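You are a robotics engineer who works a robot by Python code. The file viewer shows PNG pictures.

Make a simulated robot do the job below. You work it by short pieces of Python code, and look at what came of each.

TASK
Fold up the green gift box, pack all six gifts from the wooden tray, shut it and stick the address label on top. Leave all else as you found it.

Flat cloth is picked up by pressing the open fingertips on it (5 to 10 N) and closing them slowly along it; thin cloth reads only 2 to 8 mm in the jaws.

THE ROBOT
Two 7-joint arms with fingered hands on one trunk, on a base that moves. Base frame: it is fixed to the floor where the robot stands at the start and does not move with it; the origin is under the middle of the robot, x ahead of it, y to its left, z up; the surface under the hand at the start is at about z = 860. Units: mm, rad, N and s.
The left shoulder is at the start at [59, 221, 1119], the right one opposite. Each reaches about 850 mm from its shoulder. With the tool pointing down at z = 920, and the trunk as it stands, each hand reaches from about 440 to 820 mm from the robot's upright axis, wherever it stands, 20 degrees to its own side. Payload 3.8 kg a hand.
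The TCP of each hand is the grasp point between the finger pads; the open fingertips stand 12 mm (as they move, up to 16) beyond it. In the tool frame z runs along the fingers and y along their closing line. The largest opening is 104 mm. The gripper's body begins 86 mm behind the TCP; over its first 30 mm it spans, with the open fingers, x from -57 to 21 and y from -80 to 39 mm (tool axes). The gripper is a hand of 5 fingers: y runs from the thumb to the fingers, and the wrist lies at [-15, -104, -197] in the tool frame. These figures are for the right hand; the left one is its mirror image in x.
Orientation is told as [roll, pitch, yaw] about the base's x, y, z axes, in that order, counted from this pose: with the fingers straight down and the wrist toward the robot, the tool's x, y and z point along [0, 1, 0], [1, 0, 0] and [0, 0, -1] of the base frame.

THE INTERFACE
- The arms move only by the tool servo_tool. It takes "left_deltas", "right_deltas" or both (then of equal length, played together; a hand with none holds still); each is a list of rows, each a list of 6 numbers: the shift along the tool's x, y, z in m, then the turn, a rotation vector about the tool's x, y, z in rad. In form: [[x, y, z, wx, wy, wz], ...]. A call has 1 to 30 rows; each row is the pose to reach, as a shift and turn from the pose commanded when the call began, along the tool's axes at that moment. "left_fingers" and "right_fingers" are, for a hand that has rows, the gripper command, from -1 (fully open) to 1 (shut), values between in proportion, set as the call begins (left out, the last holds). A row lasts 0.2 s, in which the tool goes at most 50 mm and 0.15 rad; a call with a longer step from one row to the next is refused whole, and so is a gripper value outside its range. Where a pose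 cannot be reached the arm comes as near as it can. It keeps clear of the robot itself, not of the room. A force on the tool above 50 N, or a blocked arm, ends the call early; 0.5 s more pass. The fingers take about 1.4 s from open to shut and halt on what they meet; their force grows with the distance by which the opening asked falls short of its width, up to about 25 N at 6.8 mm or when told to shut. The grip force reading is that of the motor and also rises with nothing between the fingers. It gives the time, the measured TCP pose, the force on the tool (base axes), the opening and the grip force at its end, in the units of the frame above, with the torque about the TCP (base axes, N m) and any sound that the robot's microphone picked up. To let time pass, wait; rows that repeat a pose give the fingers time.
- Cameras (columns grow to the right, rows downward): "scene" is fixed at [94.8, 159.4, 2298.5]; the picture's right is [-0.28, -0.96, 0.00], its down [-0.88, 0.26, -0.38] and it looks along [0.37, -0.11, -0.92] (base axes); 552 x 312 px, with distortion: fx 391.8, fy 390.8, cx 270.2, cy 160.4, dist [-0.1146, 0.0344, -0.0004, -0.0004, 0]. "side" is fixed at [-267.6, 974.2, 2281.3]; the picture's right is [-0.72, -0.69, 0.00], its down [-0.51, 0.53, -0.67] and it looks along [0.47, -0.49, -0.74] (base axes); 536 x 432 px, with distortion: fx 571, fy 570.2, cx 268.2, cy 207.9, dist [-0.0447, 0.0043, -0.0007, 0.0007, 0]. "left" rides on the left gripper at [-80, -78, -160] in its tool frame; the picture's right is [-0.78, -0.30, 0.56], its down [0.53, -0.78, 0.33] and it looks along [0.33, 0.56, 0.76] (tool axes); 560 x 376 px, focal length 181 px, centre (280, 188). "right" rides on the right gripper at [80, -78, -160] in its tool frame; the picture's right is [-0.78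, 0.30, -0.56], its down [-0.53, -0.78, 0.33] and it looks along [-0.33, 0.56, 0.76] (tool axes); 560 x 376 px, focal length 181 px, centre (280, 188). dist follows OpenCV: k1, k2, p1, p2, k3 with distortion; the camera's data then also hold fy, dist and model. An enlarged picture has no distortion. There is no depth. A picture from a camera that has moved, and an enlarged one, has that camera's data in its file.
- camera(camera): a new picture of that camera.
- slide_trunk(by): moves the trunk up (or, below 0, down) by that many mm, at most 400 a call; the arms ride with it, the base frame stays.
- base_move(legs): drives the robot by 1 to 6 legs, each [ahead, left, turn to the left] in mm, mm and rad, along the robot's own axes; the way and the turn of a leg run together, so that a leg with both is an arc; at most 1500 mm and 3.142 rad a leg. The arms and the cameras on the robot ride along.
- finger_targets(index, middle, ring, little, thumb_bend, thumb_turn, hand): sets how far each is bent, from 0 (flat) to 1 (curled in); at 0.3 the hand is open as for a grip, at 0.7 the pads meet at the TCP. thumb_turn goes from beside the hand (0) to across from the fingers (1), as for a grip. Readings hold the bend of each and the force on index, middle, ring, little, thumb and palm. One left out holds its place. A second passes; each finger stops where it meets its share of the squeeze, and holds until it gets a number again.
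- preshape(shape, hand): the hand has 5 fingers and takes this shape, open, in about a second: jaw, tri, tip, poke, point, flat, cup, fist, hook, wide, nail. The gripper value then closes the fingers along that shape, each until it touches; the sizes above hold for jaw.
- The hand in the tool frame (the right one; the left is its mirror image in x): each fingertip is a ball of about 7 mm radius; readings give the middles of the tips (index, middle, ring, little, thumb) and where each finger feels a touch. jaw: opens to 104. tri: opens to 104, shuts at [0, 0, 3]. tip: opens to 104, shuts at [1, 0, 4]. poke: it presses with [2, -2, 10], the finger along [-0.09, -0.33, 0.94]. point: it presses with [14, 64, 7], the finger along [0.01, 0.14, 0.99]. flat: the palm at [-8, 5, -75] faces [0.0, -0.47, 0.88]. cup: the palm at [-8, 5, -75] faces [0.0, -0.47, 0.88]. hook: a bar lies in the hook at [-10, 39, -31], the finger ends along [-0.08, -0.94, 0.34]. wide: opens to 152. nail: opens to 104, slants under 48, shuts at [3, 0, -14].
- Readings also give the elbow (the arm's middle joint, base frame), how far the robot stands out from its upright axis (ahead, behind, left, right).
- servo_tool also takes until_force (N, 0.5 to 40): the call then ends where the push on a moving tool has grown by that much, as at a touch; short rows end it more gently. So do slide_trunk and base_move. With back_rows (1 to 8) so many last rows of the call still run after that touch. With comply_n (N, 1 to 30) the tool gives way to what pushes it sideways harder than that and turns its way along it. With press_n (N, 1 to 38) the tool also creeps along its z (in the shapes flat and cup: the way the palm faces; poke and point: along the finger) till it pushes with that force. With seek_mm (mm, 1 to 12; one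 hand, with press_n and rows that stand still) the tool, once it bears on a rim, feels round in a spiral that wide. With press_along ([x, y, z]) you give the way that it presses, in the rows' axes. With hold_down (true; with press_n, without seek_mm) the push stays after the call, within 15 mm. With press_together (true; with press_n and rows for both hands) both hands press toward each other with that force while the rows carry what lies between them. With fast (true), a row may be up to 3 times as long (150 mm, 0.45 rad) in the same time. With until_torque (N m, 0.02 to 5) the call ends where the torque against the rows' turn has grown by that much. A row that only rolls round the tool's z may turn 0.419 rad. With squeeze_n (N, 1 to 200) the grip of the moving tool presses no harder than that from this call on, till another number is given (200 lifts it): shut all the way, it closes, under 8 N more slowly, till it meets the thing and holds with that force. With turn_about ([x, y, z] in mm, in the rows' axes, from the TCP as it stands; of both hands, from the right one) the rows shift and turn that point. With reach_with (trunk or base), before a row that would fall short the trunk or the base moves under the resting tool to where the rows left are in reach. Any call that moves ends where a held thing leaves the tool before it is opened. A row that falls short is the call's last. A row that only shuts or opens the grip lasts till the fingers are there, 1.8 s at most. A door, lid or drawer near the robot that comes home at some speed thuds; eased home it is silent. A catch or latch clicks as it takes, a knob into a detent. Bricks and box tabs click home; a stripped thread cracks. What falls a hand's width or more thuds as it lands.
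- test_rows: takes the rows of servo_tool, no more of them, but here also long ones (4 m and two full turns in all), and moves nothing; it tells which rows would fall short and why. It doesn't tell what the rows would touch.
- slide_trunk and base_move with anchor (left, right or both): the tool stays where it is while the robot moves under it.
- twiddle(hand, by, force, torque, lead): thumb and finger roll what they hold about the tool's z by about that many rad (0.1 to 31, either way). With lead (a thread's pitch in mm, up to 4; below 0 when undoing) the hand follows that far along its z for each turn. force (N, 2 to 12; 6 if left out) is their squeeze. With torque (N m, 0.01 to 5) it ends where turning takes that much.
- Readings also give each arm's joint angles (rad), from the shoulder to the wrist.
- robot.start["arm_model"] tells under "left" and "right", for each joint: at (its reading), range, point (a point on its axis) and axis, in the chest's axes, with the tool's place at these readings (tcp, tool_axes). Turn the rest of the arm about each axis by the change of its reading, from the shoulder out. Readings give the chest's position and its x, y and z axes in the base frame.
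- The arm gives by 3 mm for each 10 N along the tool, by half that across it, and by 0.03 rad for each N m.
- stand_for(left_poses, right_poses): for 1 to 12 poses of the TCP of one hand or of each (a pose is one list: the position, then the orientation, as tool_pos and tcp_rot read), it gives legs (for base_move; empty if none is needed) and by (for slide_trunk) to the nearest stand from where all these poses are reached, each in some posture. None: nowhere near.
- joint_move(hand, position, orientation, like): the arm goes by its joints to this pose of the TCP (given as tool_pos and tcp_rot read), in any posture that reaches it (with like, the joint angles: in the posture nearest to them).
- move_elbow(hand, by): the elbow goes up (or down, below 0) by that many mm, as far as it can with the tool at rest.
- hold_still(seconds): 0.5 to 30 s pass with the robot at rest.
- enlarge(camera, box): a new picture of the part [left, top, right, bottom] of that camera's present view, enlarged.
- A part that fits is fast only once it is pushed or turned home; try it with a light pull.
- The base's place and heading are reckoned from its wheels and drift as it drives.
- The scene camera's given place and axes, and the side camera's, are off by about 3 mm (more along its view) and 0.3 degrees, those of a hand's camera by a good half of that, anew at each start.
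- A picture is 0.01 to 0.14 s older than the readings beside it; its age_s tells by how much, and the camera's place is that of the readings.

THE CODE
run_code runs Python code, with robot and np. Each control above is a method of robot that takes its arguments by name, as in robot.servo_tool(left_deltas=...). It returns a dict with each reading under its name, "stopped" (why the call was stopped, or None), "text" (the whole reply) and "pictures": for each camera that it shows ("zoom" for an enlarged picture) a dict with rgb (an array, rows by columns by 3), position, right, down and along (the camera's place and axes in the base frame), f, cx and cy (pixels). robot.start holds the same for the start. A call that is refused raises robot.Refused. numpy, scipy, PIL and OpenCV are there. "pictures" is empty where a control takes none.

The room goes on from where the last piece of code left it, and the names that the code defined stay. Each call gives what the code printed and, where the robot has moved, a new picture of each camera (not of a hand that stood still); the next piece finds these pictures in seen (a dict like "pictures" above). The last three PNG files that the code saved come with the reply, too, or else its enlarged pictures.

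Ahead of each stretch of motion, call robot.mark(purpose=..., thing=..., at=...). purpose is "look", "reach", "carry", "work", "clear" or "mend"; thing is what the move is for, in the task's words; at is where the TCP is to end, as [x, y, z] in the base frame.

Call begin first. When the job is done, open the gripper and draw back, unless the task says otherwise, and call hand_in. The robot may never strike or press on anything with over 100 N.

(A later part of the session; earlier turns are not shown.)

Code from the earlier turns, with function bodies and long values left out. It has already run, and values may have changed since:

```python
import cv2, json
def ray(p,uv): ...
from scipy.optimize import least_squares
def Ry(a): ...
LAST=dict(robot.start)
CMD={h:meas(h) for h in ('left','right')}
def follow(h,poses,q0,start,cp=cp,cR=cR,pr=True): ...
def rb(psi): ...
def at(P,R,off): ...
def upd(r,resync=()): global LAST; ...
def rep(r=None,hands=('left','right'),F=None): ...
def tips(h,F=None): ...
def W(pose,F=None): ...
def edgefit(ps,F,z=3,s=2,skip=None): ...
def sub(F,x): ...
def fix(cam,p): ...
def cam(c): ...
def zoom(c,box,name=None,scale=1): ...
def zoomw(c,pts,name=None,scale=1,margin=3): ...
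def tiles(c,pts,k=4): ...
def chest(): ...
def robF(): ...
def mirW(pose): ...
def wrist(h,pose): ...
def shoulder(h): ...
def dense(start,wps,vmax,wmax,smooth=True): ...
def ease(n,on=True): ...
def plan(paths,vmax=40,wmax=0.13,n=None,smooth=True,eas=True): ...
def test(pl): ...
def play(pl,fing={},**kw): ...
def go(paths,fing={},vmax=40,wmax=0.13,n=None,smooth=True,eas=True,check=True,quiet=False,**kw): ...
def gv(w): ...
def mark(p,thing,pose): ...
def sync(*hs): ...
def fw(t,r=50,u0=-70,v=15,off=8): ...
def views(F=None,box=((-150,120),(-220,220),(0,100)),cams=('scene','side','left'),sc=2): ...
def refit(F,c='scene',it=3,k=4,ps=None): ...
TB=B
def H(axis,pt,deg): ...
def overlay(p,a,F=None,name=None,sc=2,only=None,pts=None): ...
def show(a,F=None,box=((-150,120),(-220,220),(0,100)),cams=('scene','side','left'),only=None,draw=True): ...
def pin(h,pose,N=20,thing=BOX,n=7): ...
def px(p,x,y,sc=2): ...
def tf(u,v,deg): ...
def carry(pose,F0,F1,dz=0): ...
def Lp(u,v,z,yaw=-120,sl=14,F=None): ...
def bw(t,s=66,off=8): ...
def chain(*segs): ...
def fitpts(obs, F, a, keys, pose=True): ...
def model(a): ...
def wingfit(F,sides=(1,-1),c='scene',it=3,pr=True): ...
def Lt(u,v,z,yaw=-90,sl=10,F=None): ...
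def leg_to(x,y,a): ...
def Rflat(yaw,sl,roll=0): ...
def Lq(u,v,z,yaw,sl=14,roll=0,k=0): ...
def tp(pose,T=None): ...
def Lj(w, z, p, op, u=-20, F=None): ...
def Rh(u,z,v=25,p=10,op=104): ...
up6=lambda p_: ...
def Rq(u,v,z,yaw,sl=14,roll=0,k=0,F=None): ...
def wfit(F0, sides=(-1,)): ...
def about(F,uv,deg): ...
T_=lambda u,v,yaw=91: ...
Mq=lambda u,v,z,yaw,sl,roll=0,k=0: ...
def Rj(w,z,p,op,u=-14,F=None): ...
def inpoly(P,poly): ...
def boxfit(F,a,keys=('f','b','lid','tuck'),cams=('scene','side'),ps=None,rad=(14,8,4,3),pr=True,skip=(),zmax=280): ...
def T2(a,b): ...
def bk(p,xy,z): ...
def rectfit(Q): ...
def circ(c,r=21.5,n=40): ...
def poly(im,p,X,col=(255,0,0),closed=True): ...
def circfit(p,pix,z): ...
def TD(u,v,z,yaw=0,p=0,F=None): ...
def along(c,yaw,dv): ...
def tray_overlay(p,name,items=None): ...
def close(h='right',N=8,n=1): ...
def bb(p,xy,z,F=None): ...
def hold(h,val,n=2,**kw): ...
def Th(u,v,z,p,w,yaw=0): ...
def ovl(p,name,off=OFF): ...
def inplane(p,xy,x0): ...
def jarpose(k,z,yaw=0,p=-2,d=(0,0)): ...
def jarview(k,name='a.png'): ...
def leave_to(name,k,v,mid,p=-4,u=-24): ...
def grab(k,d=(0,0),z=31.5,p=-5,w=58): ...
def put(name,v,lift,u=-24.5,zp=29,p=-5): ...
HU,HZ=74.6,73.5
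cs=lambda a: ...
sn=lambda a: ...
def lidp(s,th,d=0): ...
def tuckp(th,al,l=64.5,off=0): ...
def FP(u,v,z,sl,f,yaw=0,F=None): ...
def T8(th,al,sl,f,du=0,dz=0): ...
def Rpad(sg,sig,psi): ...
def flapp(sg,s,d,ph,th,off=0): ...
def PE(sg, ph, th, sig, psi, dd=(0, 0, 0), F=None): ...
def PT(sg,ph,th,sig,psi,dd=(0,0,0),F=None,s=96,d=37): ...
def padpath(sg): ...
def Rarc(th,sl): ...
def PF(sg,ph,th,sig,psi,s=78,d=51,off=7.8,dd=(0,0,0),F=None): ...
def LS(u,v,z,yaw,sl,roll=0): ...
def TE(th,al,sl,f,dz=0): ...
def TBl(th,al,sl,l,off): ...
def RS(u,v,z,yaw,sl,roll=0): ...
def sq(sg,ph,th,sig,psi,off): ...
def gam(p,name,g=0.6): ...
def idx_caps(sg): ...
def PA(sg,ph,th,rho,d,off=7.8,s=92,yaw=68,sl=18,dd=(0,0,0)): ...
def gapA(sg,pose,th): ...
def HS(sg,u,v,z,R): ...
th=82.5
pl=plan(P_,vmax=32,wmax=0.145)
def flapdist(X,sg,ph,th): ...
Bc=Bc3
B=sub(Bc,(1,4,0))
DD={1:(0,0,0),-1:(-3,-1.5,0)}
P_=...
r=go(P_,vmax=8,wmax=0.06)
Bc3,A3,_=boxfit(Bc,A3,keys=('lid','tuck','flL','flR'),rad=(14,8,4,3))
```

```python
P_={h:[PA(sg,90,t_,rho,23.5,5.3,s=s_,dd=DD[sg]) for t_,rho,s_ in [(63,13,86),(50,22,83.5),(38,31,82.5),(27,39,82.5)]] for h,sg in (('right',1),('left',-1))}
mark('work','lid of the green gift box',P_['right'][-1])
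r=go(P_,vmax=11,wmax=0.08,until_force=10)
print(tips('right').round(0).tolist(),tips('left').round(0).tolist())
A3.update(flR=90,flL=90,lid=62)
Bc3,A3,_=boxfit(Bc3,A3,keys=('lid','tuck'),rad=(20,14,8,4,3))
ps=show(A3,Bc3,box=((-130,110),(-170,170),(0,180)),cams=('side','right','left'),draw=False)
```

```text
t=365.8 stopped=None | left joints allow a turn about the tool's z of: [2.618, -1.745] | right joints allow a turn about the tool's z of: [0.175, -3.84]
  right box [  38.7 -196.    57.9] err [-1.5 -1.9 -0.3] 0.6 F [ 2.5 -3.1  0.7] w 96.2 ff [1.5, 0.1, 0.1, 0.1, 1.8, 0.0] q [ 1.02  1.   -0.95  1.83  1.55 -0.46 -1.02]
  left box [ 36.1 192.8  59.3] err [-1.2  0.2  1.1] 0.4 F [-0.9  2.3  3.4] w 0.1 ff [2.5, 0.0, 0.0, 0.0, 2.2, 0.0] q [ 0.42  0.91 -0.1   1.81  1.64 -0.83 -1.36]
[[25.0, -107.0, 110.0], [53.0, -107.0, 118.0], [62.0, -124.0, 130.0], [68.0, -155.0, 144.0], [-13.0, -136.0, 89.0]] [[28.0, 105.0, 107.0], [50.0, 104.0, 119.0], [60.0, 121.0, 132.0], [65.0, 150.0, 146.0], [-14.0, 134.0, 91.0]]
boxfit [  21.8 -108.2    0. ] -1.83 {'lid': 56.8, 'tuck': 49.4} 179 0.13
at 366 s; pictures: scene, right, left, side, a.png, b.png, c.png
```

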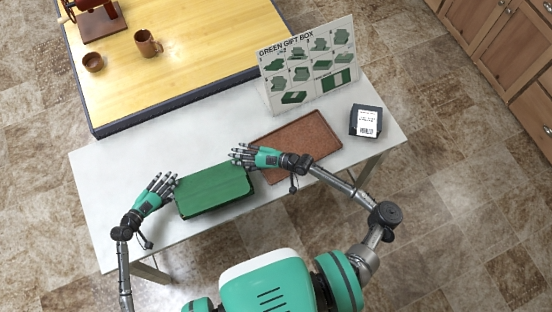

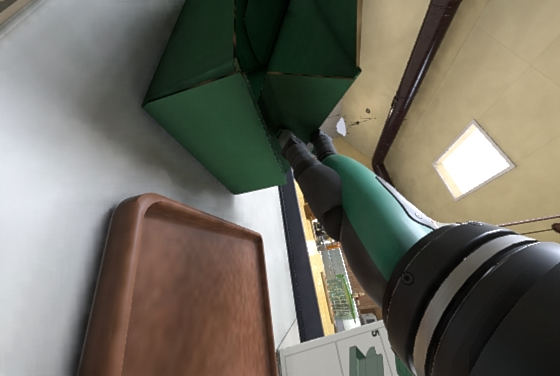

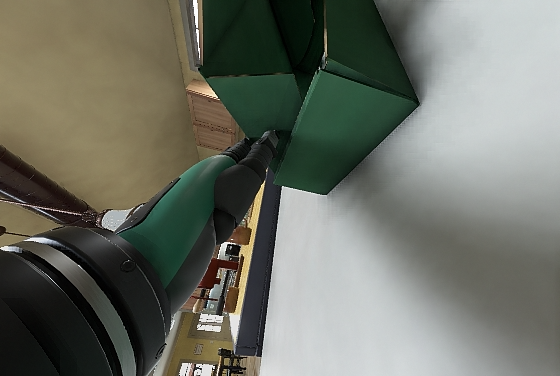

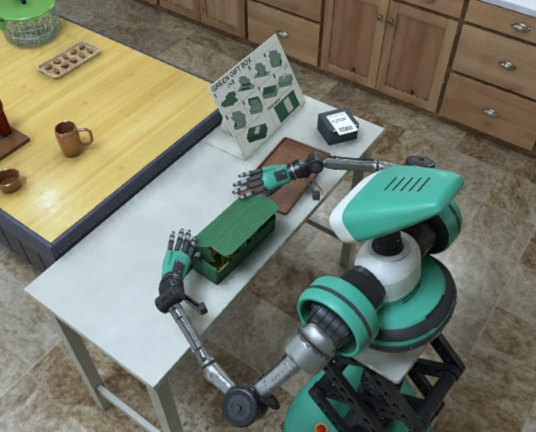

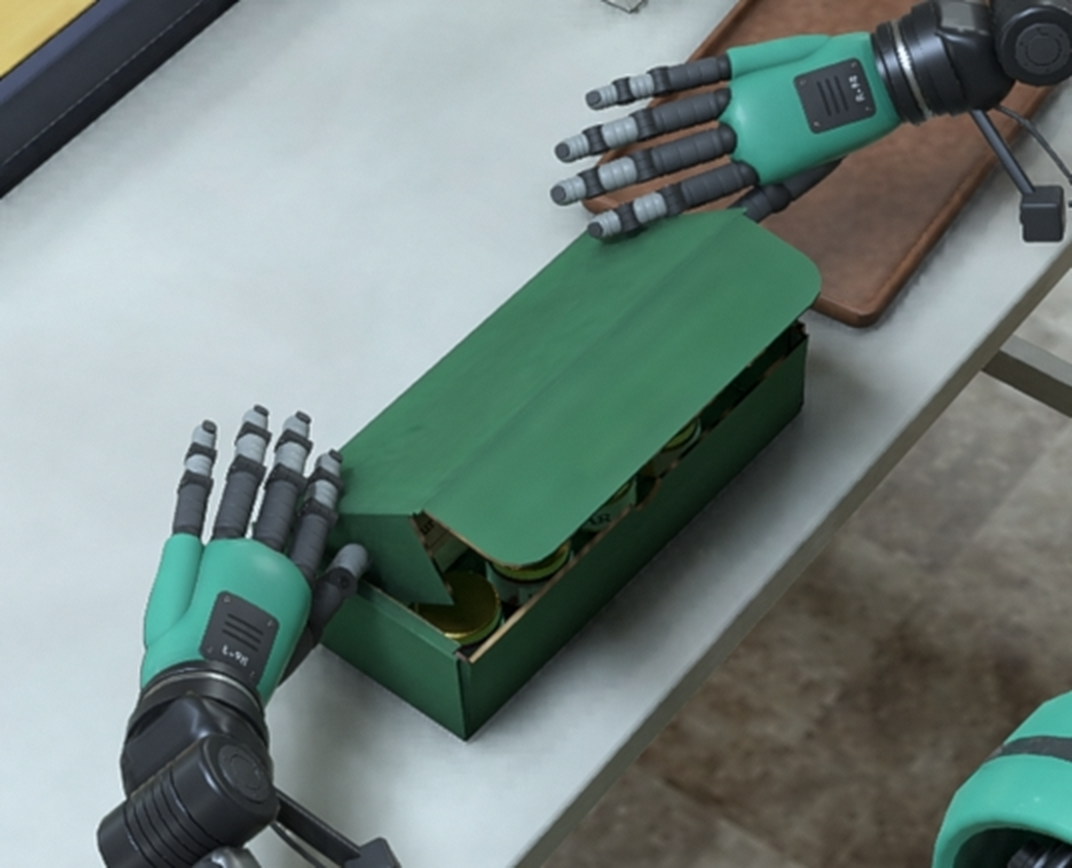

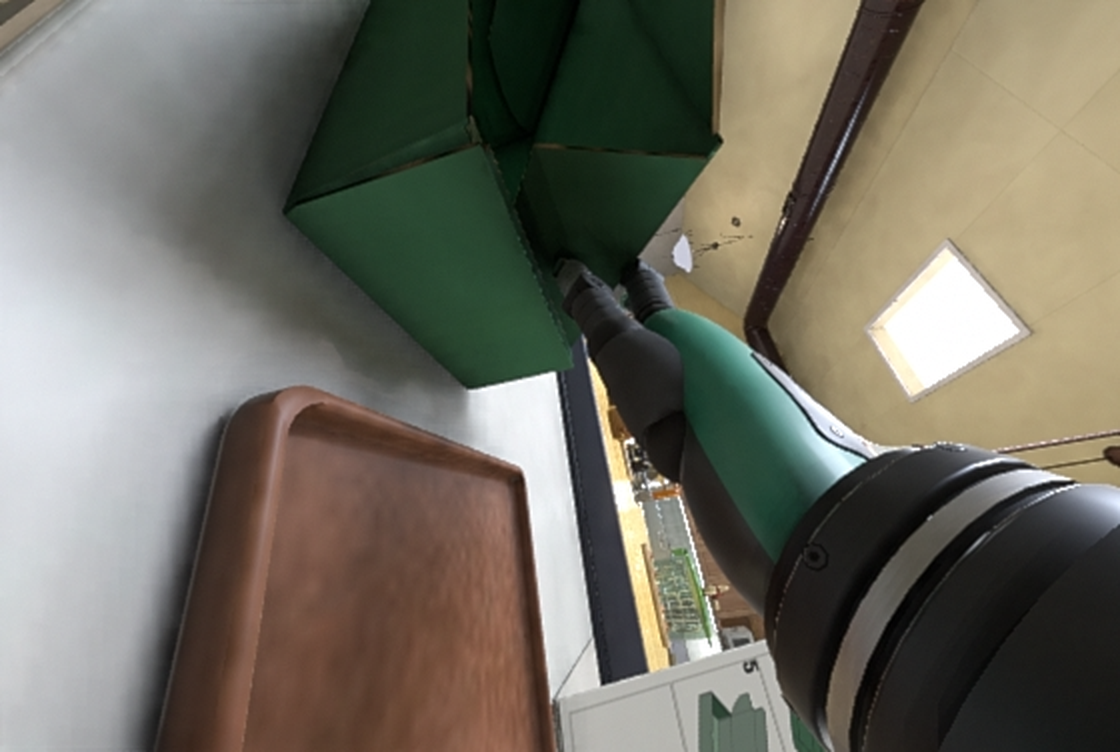

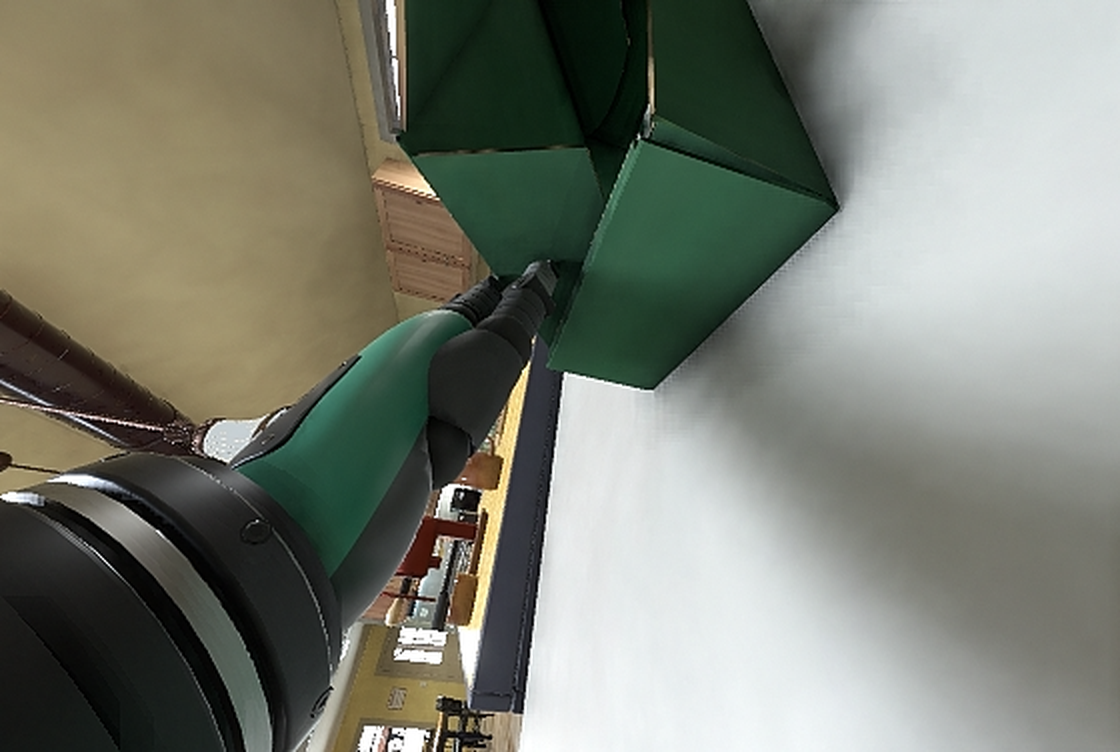

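```python
Bc=Bc3; B=sub(Bc,(1,4,0)); sync('right','left')
print(tips('right').round(0).tolist(),tips('left').round(0).tolist())
vP=78; wJ=58
def TJ(th,al,l,p,off=7.8,w=wJ,yaw=0,dd=(0,0)):
    q=tuckp(th,al,l,off)+dd; return Th(q[0],vP,q[1],p,w,yaw)
P,R=CMD['right']; shift=lambda pose,d:(pose[0]+B.R@np.array(d,float),pose[1])
r_pre=TJ(37,40,55,6,dd=(0,26))
rp=[shift(CMD['right'],(8,-10,10)),HS(1,88,122,160,Rflat(58,19,16)),HS(1,72,70,205,Rflat(38,21,4)),r_pre]
lp=[shift(CMD['left'],(-1.2,4,-0.5))]
pl=plan({'right':rp},vmax=36,wmax=0.14); n=len(pl['right']); pll=plan({'left':lp},n=2,eas=False)['left']; pl['left']=pll+[pll[-1]]*(n-2)
print(n,test(pl))
def liddist(X,th,al):
    G=[[q[0],v,q[1]] for v in np.arange(-130,131,5) for q in [lidp(s,th) for s in np.arange(0,135,5)]+[tuckp(th,al,l) for l in np.arange(0,65,5)]]
    G+=[flapp(sg,s,d,88,th) for sg in (1,-1) for s in np.arange(20,125,5) for d in np.arange(0,45,5)]
    return np.min(np.linalg.norm(X[:,None]-np.array(G)[None],axis=2))
T=np.array(LAST['right_fingertips']); print([round(liddist(tp(p,T),38,42)) for p in pl['right']])
tk=[TJ(37,42,55,6),TJ(34,55,53,8,7),TJ(32,75,51,12,5.5),TJ(31,100,48,17,4.5),TJ(22,98,47,26,4.5)]
print(test(chain(({'right':rp},{}),({'right':tk},{}))))
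JT=np.array([[6,36.5,3.9],[-11,36.5,4],[-28,37,0],[-43,38,-13],[0,-36.5,3.5]])
for p,(th,al) in zip(tk,[(37,42),(34,55),(32,75),(31,100),(22,98)]):
    X=tp(p,JT); rel=np.c_[X[:,0]-HU,X[:,2]-HZ]; print(X[[1,4]].round(0).tolist(),'finger s,gap',round(rel[1]@[-cs(th),sn(th)]),round(-(rel[1]@[-sn(th),-cs(th)])-7.8,1),'tip',tuckp(th,al).round(0))
```

```text
[[46.0, -106.0, 110.0], [74.0, -106.0, 118.0], [83.0, -123.0, 130.0], [89.0, -153.0, 144.0], [8.0, -135.0, 89.0]] [[49.0, 106.0, 107.0], [70.0, 105.0, 119.0], [81.0, 122.0, 132.0], [86.0, 151.0, 146.0], [6.0, 135.0, 91.0]]
18 True
[15, 15, 21, 28, 36, 43, 49, 56, 65, 72, 79, 82, 86, 89, 91, 93, 94, 94]
True
[[-16.0, 67.0, 165.0], [-88.0, 78.0, 157.0]] finger s,gap 127 10.6 tip [-97. 149.]
[[-17.0, 67.0, 146.0], [-89.0, 78.0, 136.0]] finger s,gap 116 1.3 tip [-97. 126.]
[[-9.0, 67.0, 129.0], [-81.0, 78.0, 114.0]] finger s,gap 100 -5.3 tip [-87. 101.]
[[8.0, 67.0, 120.0], [-62.0, 78.0, 100.0]] finger s,gap 81 -1.9 tip [-64.  83.]
[[-0.0, 67.0, 111.0], [-66.0, 78.0, 79.0]] finger s,gap 83 -1.1 tip [-66.  61.]
at 366 s; pictures: scene, side
```

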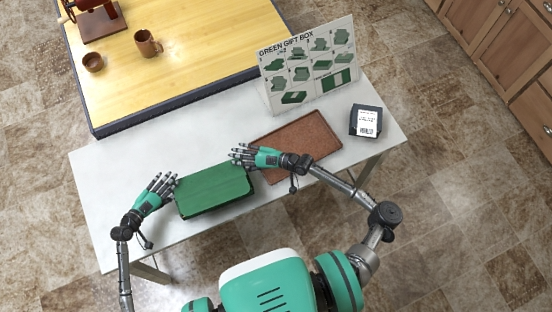

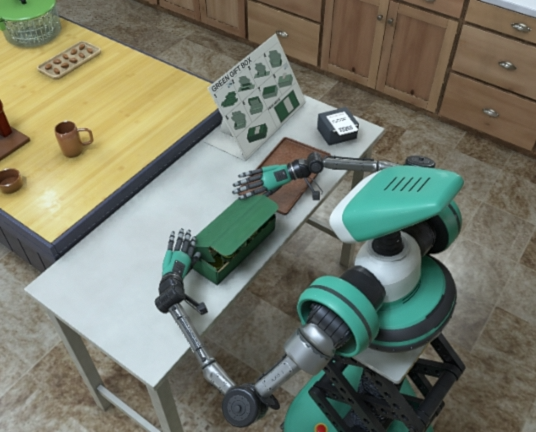

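```python
r_pre=TJ(37,40,55,10,dd=(0,27))
rp=[shift(CMD['right'],(8,-10,10)),HS(1,86,122,158,Rflat(56,18,15)),HS(1,66,60,200,Rflat(34,18,4)),r_pre]
pl=plan({'right':rp},vmax=36,wmax=0.14); n=len(pl['right']); pl['left']=pll+[pll[-1]]*(n-2)
mark('reach','tuck flap of the lid',r_pre)
r=play(pl); rep(r)
upd(robot.preshape(shape='jaw',hand='right'))
print(tips('right').round(0).tolist(),tips('left').round(0).tolist())
A3.update(tuck=40,lid=55)
Bc3,A3,_=boxfit(Bc,A3,keys=('lid','tuck'),rad=(14,8,4,3))
ps=show(A3,sub(Bc3,(1,4,0)),box=((-130,110),(-170,170),(0,180)),cams=('side','right','left'),draw=True)
```

```text
t=369.8 stopped=None | left joints allow a turn about the tool's z of: [2.443, -1.745] | right joints allow a turn about the tool's z of: [1.047, -2.793]
  left box [ 57.2 197.4  58.1] err [ 1.9 -0.6 -0.7] 0.4 F [1.8 1.7 3.4] w 96.1 ff [3.8, 0.1, 0.0, 0.0, 2.0, 0.0] q [ 0.41  0.91 -0.1   1.8   1.64 -0.83 -1.36]
  right box [-52.8  80.6 193.2] err [ 0.   2.6 -2.9] 1.0 F [0.7 0.7 0. ] w 0.0 ff [0.0, 0.0, 0.0, 0.1, 0.0, 0.1] q [ 1.87  0.   -1.37  1.64  0.87 -1.75  1.46]
[[6.0, 87.0, 202.0], [8.0, 69.0, 202.0], [11.0, 53.0, 207.0], [2.0, 36.0, 225.0], [-104.0, 88.0, 179.0]] [[50.0, 109.0, 106.0], [71.0, 108.0, 118.0], [82.0, 126.0, 131.0], [87.0, 155.0, 145.0], [6.0, 138.0, 89.0]]
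boxfit [  21.3 -108.5    0. ] -1.72 {'lid': 55.0, 'tuck': 40.0} 156 0.14
at 376 s; pictures: scene, right, left, side, a.png, b.png, c.png
```

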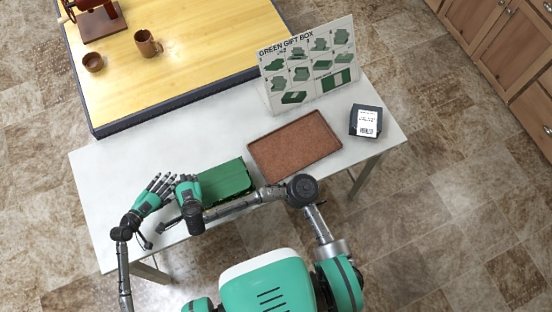

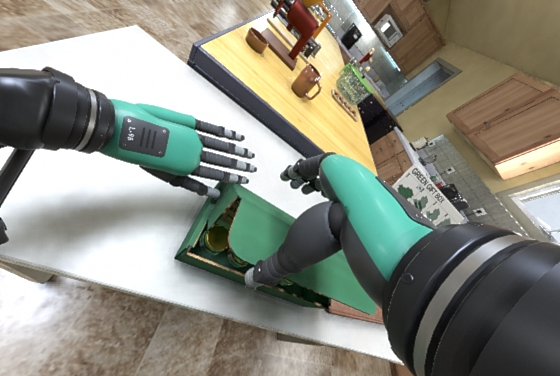

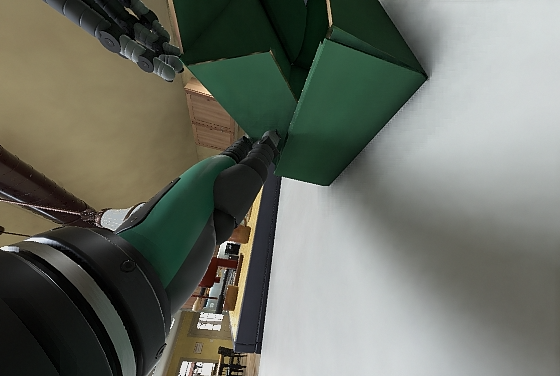

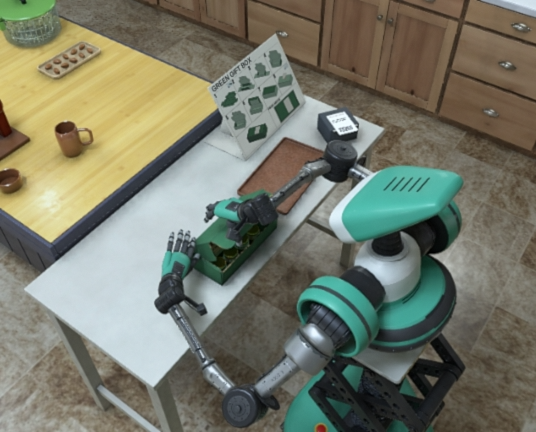

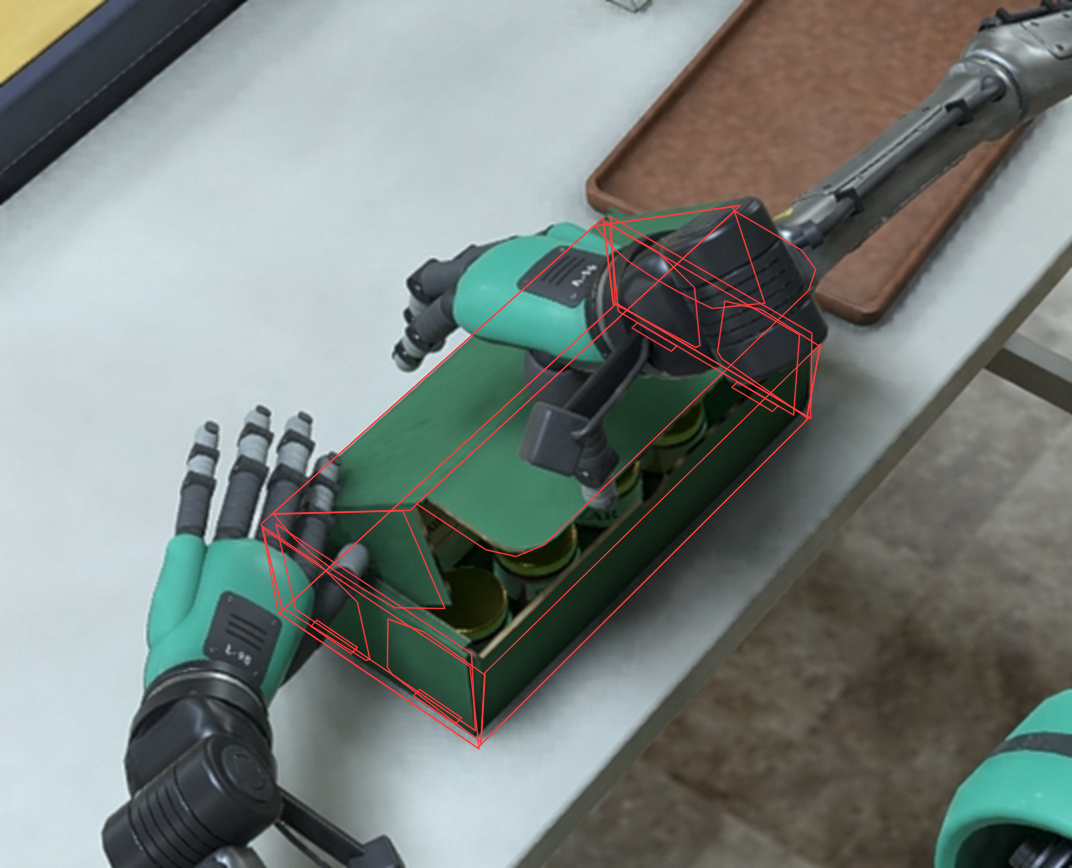

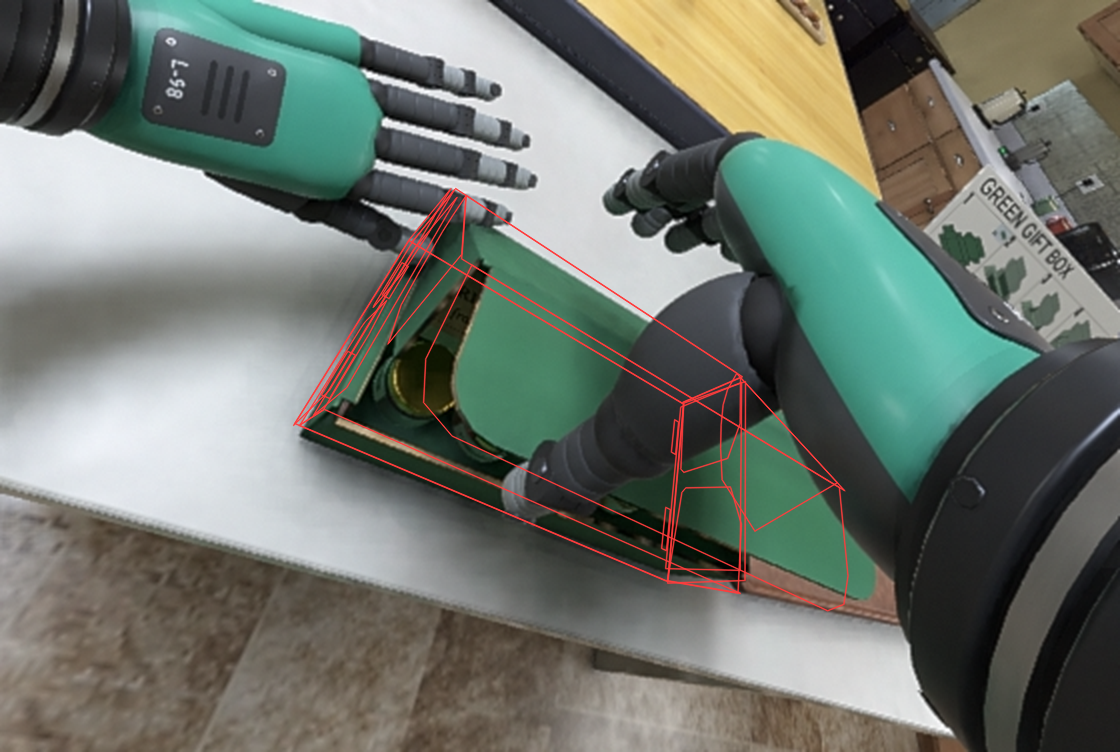

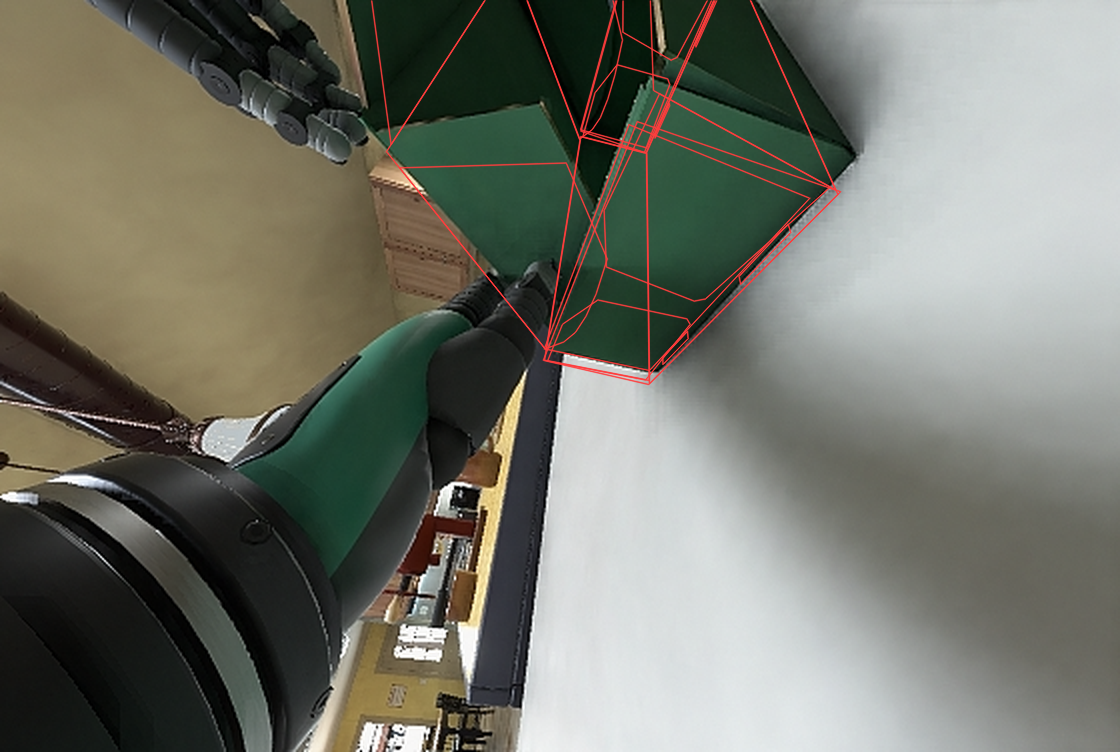

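```python
pc=gam(zoomw('scene',Bc.w([[u,v,z] for u in (-110,90) for v in (-170,170) for z in (0,160)])),'a.png',0.8)
Bt=sub(Bc,(0,-9,0)); A3.update(lid=52,tuck=40)
Bc3,A4_,_=boxfit(Bt,A3,keys=('lid','tuck'),rad=(10,6,4,3))
overlay(ps['side'],A4_,Bc3,'b.png'); overlay(ps['right'],A4_,sub(Bc3,(1,4,0)),'c.png')
```

```text
boxfit [  14.4 -113.8    0. ] 0.38 {'lid': 47.6, 'tuck': 40.6} 163 0.16
at 379 s; pictures: a.png, b.png, c.png
```

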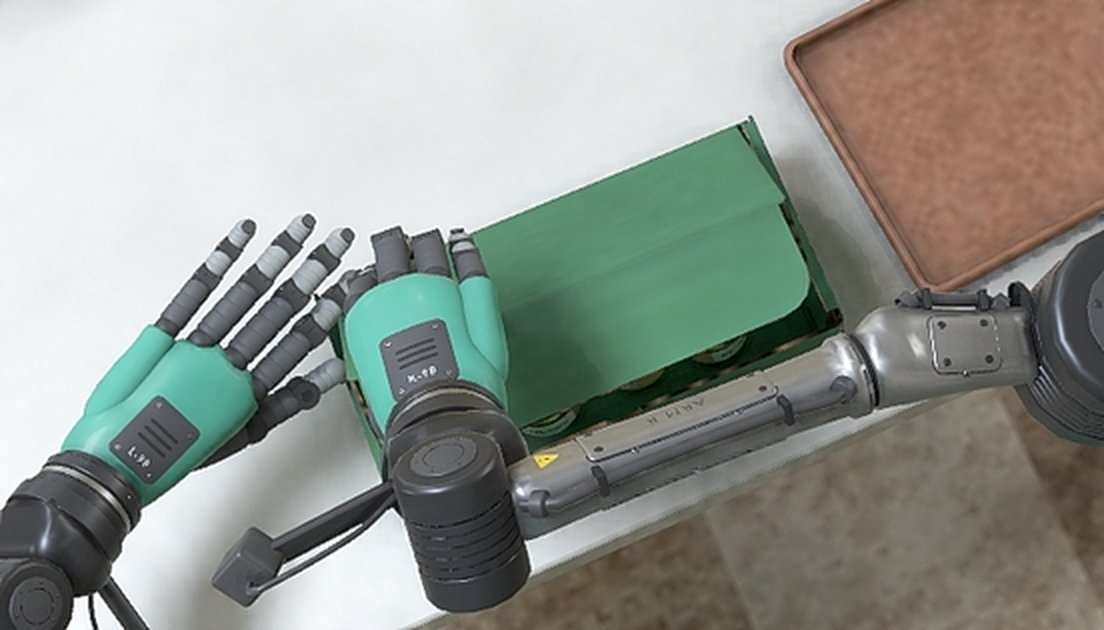

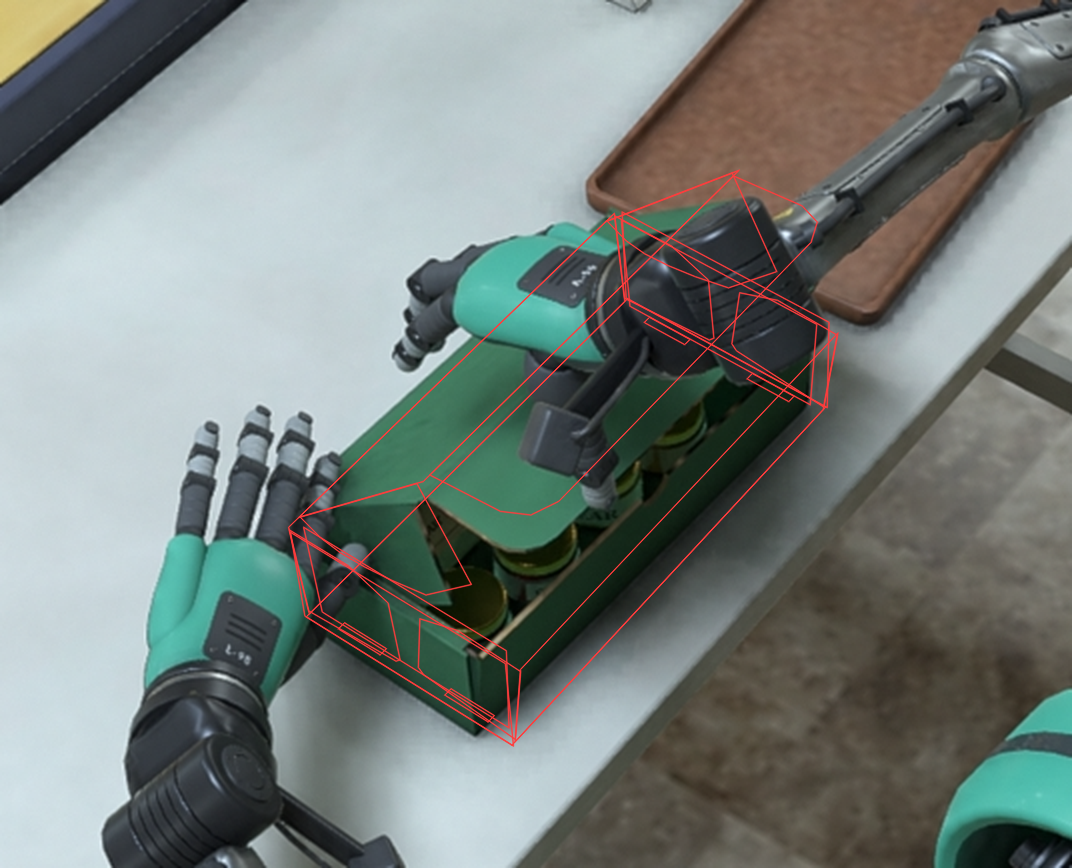

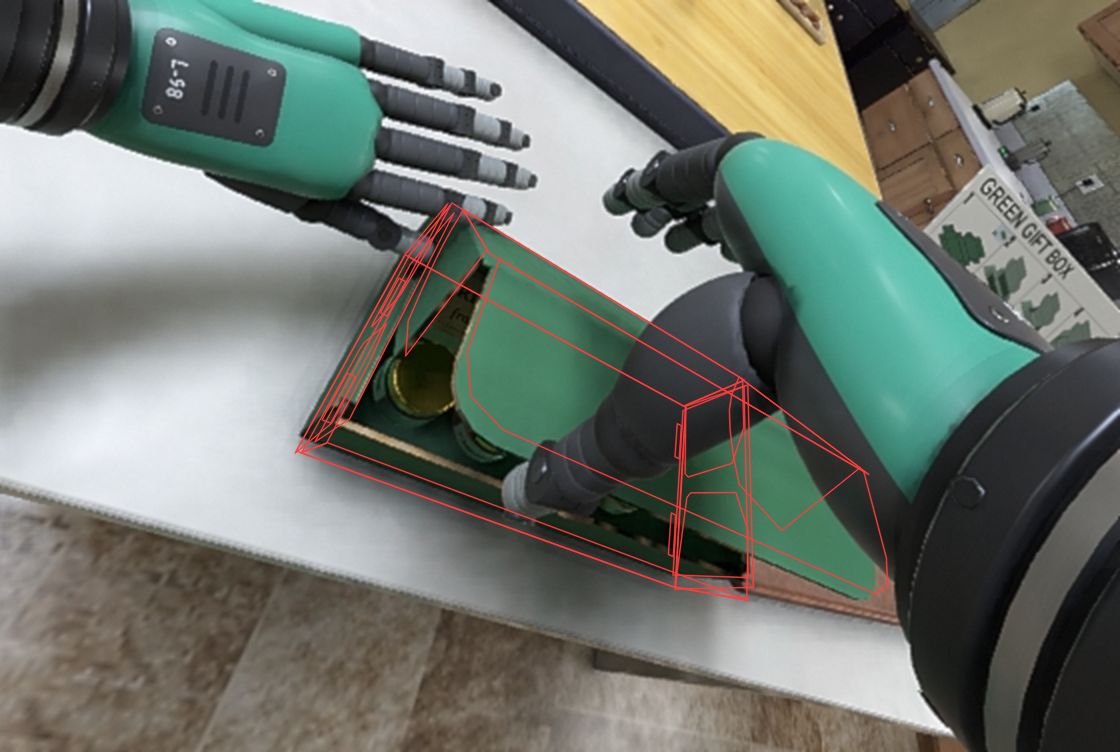

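```python
pts=Bc.w([[u,v,z] for u in (-110,90) for v in (-165,165) for z in (0,160)])
q1=gam(zoomw('side',pts),'a.png',0.7); q2=gam(zoomw('right',pts),'b.png',0.7); q3=gam(cam('left'),'c.png',0.7); q0=zoomw('scene',Bc.w([[u,v,z] for u in (-110,90) for v in (-170,170) for z in (0,160)]))
print(np.abs(q0['rgb'].astype(int)-pc['rgb'].astype(int)).mean())
```

```text
2.44787017866728
at 384 s; pictures: a.png, b.png, c.png
```

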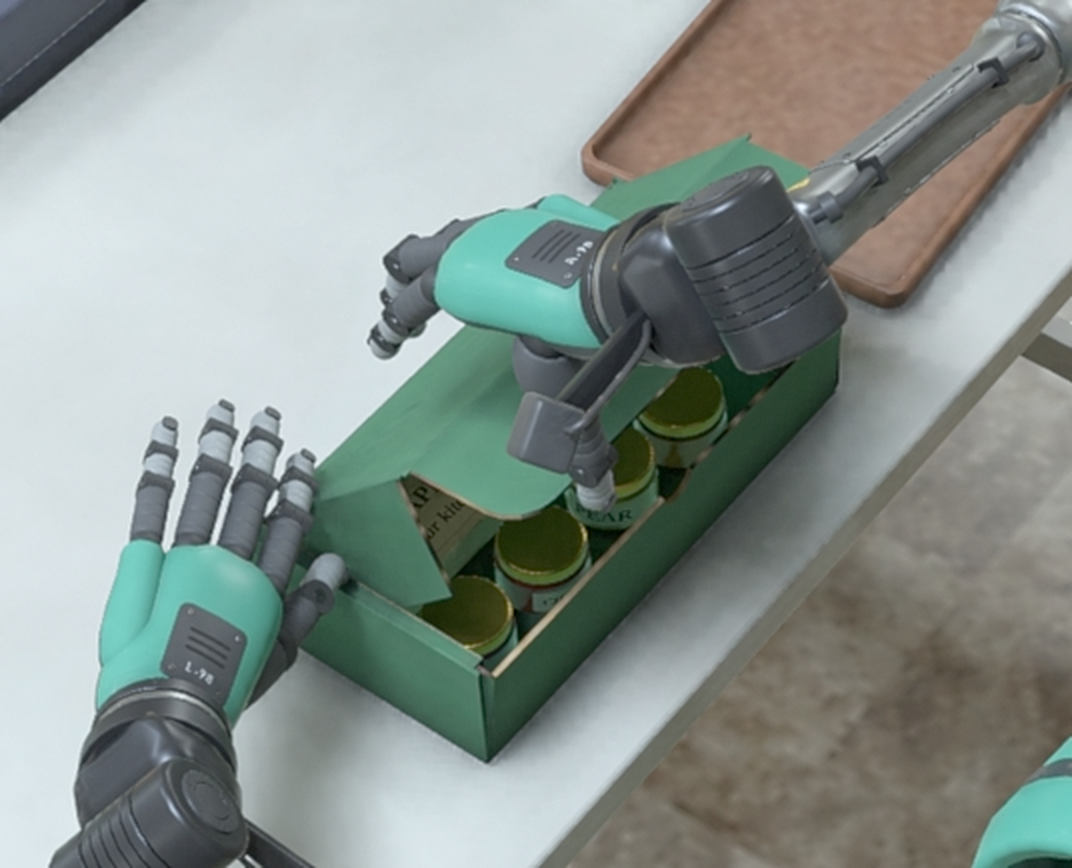

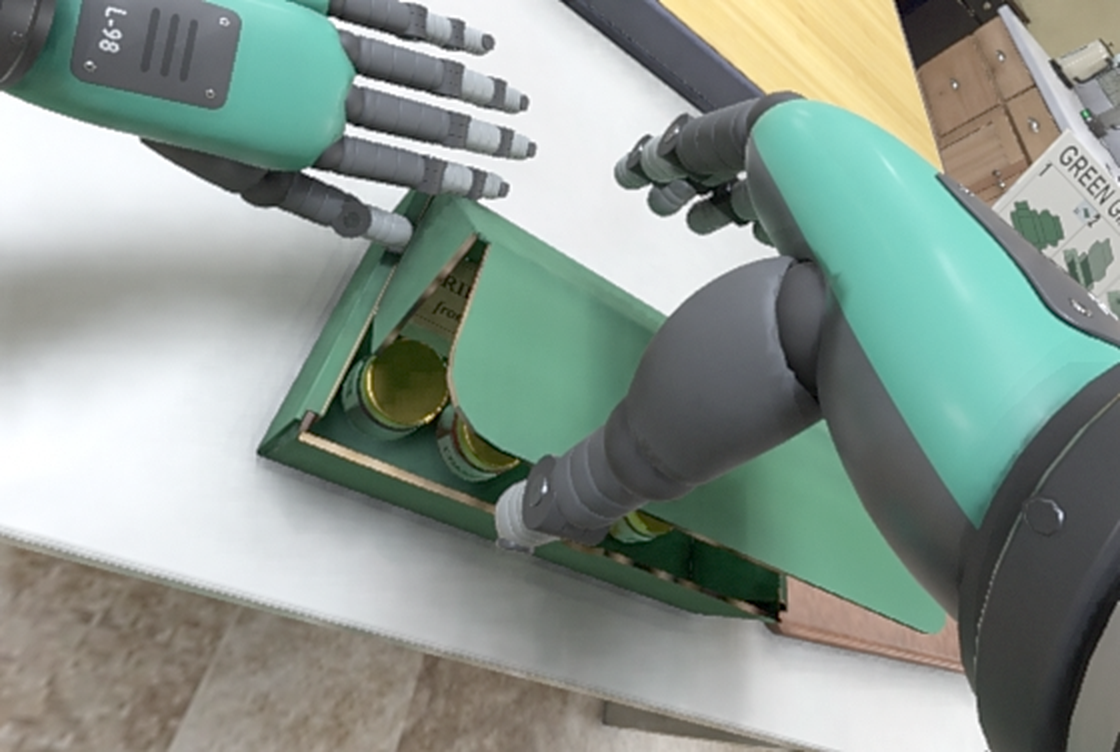

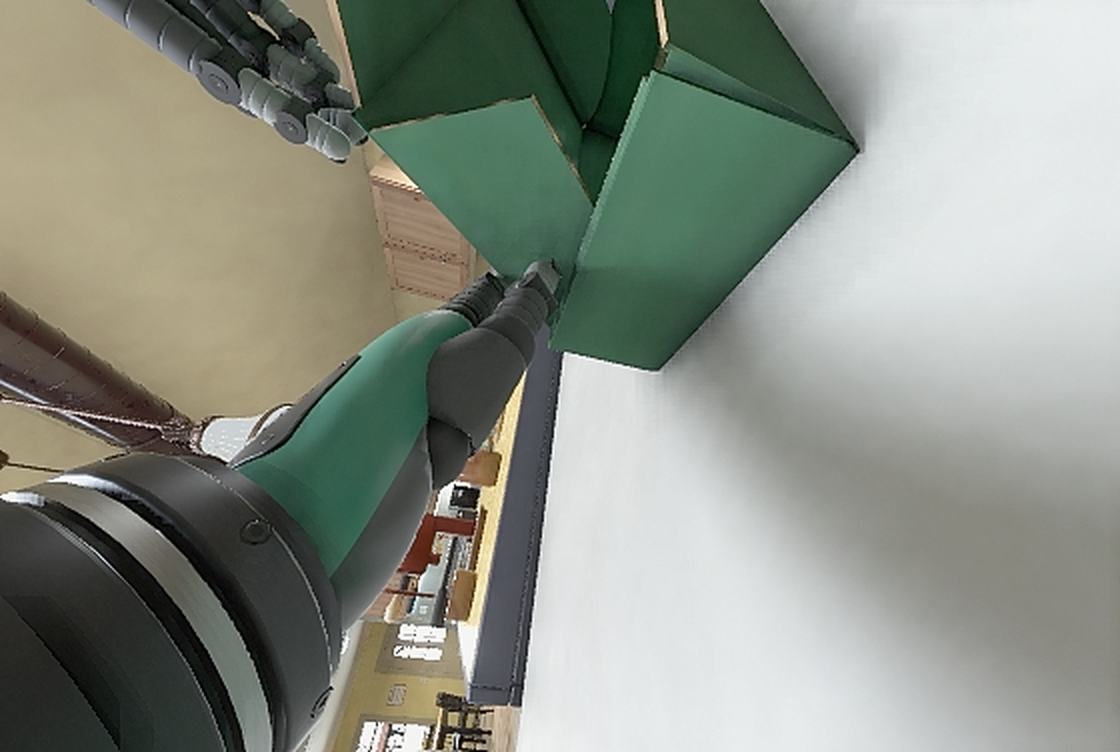

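```python
def manfit(obs,lines,F0,x0):
    # obs: (pic,offset,(px,py),fn(th,al)->box point); lines: (pic,offset,(px,py),fn(th,al)->(u,z)) edge along v
    def f(x):
        F=sub(F0,(x[0],x[1],np.radians(x[2]))); out=[]
        for p,off,xy,fn in obs:
            X=F.w(np.array(fn(x[3],x[4]),float)+off); d=ray(p,np.array(xy)/2); out+=list(np.cross(X-p['position'],d))
        for p,off,xy,fn in lines:
            q=fn(x[3],x[4]); X=F.w(np.array([q[0],0,q[1]])+off); d=ray(p,np.array(xy)/2); n=np.cross(d,F.R[:,1]); out.append((X-p['position'])@n/np.linalg.norm(n))
        return np.array(out)
    s=least_squares(f,[0,0,0,*x0],loss='soft_l1',f_scale=1.5); x=s.x; F=sub(F0,(x[0],x[1],np.radians(x[2])))
    n=3*len(obs); print('manfit',TB.l(F.o).round(1),round(np.degrees(F.a-TB.a),2),'th',round(x[3],1),'al',round(x[4],1),np.linalg.norm(s.fun[:n].reshape(-1,3),axis=1).round(1),s.fun[n:].round(1))
    return F,x[3],x[4]
FLb=lambda t,a:(-71,141.5,1.5); RLb=lambda t,a:(71,141.5,1.5); FRb=lambda t,a:(-71,-141.5,1.5)
CL=lambda t,a:(lidp(134.5,t)[0],130,lidp(134.5,t)[1]); CR=lambda t,a:(lidp(134.5,t)[0],-130,lidp(134.5,t)[1])
FTp=lambda t,a:(lidp(110,t,62)[0],131,lidp(110,t,62)[1]); TIP=lambda t,a:tuckp(t,a)
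O0=np.zeros(3); OR=np.array([1,4,0.]); OL=np.array([-2,2.5,0.])
obs=[(q1,O0,(487,762),FLb),(q1,O0,(838,388),FRb),(q1,O0,(404,478),CL),(q1,O0,(746,136),CR),(q1,O0,(450,598),FTp),
     (q2,OR,(258,455),FLb),(q2,OR,(478,236),CL),(q3,OL,(859,150),FLb),(q3,OL,(657,371),RLb),(q3,OL,(358,113),CL),(q3,OL,(533,97),FTp)]
lines=[(q2,OR,(700,535),TIP),(q2,OR,(900,620),TIP),(q1,O0,(640,412),TIP)]
F,th,al=manfit(obs,lines,Bc,(42,40))
F2,_,_=manfit(obs[:5],lines[2:],Bc,(42,40))
print(tips('left',sub(F,(1,4,0))).round(0).tolist())
```

```text
manfit [  20.9 -115.1    0. ] 0.72 th 44.1 al 42.1 [3.8 1.6 2.1 0.6 2.3 1.7 0.9 0.9 0.8 5.3 3.3] [ 0.7  0.4 -0.9]
manfit [  23.6 -116.6    0. ] 0.47 th 42.9 al 38.9 [1.  0.5 1.9 1.2 2.2] [-0.]
[[56.0, 113.0, 106.0], [77.0, 112.0, 118.0], [89.0, 129.0, 131.0], [95.0, 158.0, 145.0], [13.0, 144.0, 89.0]]
at 384 s; pictures: none, as the robot has not moved
```

```python
Bc=tf(22.3,-116.2,0.6); B=sub(Bc,(1,4,0)); sync('right','left')
def LB(u,v,z,yaw=68,sl=18,rho=0): return W(at(np.array([u,v,z])+[-3,-1.5,0],Ry(-rho)@Rflat(-yaw,sl),(-39.4,56.5,-47)),B)
def gapB(pose):
    C=idx_caps(-1); X=B.l(C[:,:3]@pose[1].T+pose[0])-[-3,-1.5,0]
    g=np.hypot(np.maximum(X[:,0]-(70.85+(X[:,2]-2)*0.065),0),np.maximum(X[:,1]-139,0))-C[:,3]; k=g.argmin(); return g[k].round(1),X[k].round(0)
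for u in (46,49,52,55): print(u,gapB(LB(u,152,52)))
rp=[TJ(43.5,40,55,10,dd=(0,5)),TJ(40,46,55,11,7.3),TJ(36,53,54,13,7)]
lp=[shift(CMD['left'],(9,6,9)),LB(48,160,88,rho=20),LB(60,157,62,rho=4),LB(52.5,152,52)]
plr=plan({'right':rp},vmax=7)['right']; pll=plan({'left':lp},vmax=16,wmax=0.14)['left']
k=max(1,len(plr)-2); pll=[CMD['left']]*k+pll; plr=plr+[plr[-1]]*(len(pll)-len(plr)); pl={'right':plr,'left':pll}
print(len(plr),test(pl)); print([tp(p,np.array(LAST['left_fingertips']))[[0,4]].round(0).tolist() for p in pll[k:]])
```

```text
46 (np.float64(-1.4), array([ 81., 142.,  54.]))
49 (np.float64(1.4), array([ 83., 144.,  55.]))
52 (np.float64(4.1), array([ 86., 144.,  55.]))
55 (np.float64(6.8), array([ 88., 145.,  56.]))
15 True
[[[59.0, 118.0, 112.0], [17.0, 148.0, 95.0]], [[72.0, 125.0, 109.0], [28.0, 155.0, 97.0]], [[82.0, 128.0, 99.0], [37.0, 157.0, 93.0]], [[91.0, 129.0, 86.0], [44.0, 158.0, 86.0]], [[96.0, 128.0, 69.0], [50.0, 157.0, 75.0]], [[100.0, 126.0, 52.0], [55.0, 155.0, 63.0]], [[96.0, 123.0, 41.0], [51.0, 152.0, 55.0]], [[92.0, 121.0, 37.0], [48.0, 150.0, 52.0]]]
at 386 s; pictures: scene, side
```

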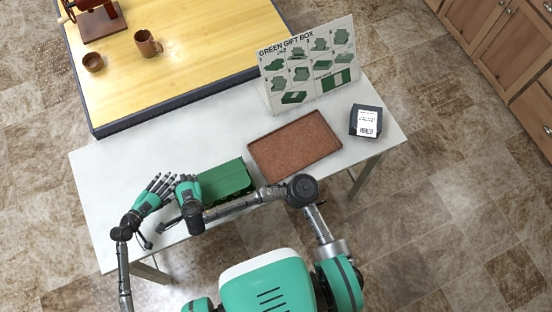

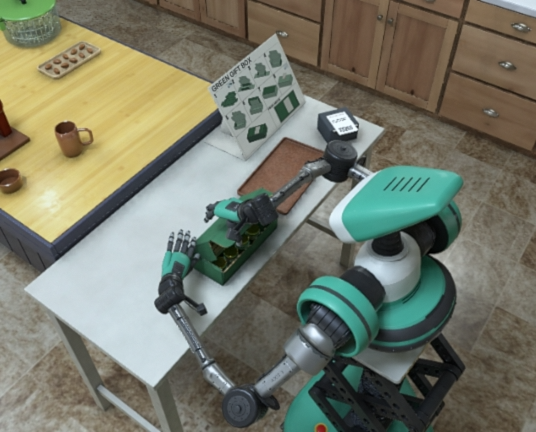

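```python
q1b=gam(zoomw('side',pts),'a.png',0.7)
def track(pa,pb,xy,h=9,s=25):
    a=cv2.cvtColor(pa['rgb'],cv2.COLOR_RGB2GRAY); b=cv2.cvtColor(pb['rgb'],cv2.COLOR_RGB2GRAY); x,y=int(xy[0]/2),int(xy[1]/2)
    m=cv2.matchTemplate(b[y-h-s:y+h+s+1,x-h-s:x+h+s+1],a[y-h:y+h+1,x-h:x+h+1],cv2.TM_CCOEFF_NORMED); j,i=np.unravel_index(m.argmax(),m.shape); return (xy[0]+2*(i-s),xy[1]+2*(j-s))
ob2=[(q1b,O0,track(q1,q1b,o[2]),o[3]) for o in obs[:5]]; print([o[2] for o in ob2])
F2,th,_=manfit(ob2,[],Bc,(43,40))
```

```text
[(np.int64(489), np.int64(762)), (np.int64(838), np.int64(388)), (np.int64(402), np.int64(474)), (np.int64(742), np.int64(132)), (np.int64(452), np.int64(596))]
manfit [  23.2 -116.4    0. ] 0.73 th 44.0 al 40.0 [1.2 0.7 2.  1.1 2.6] []
at 388 s; pictures: a.png
```

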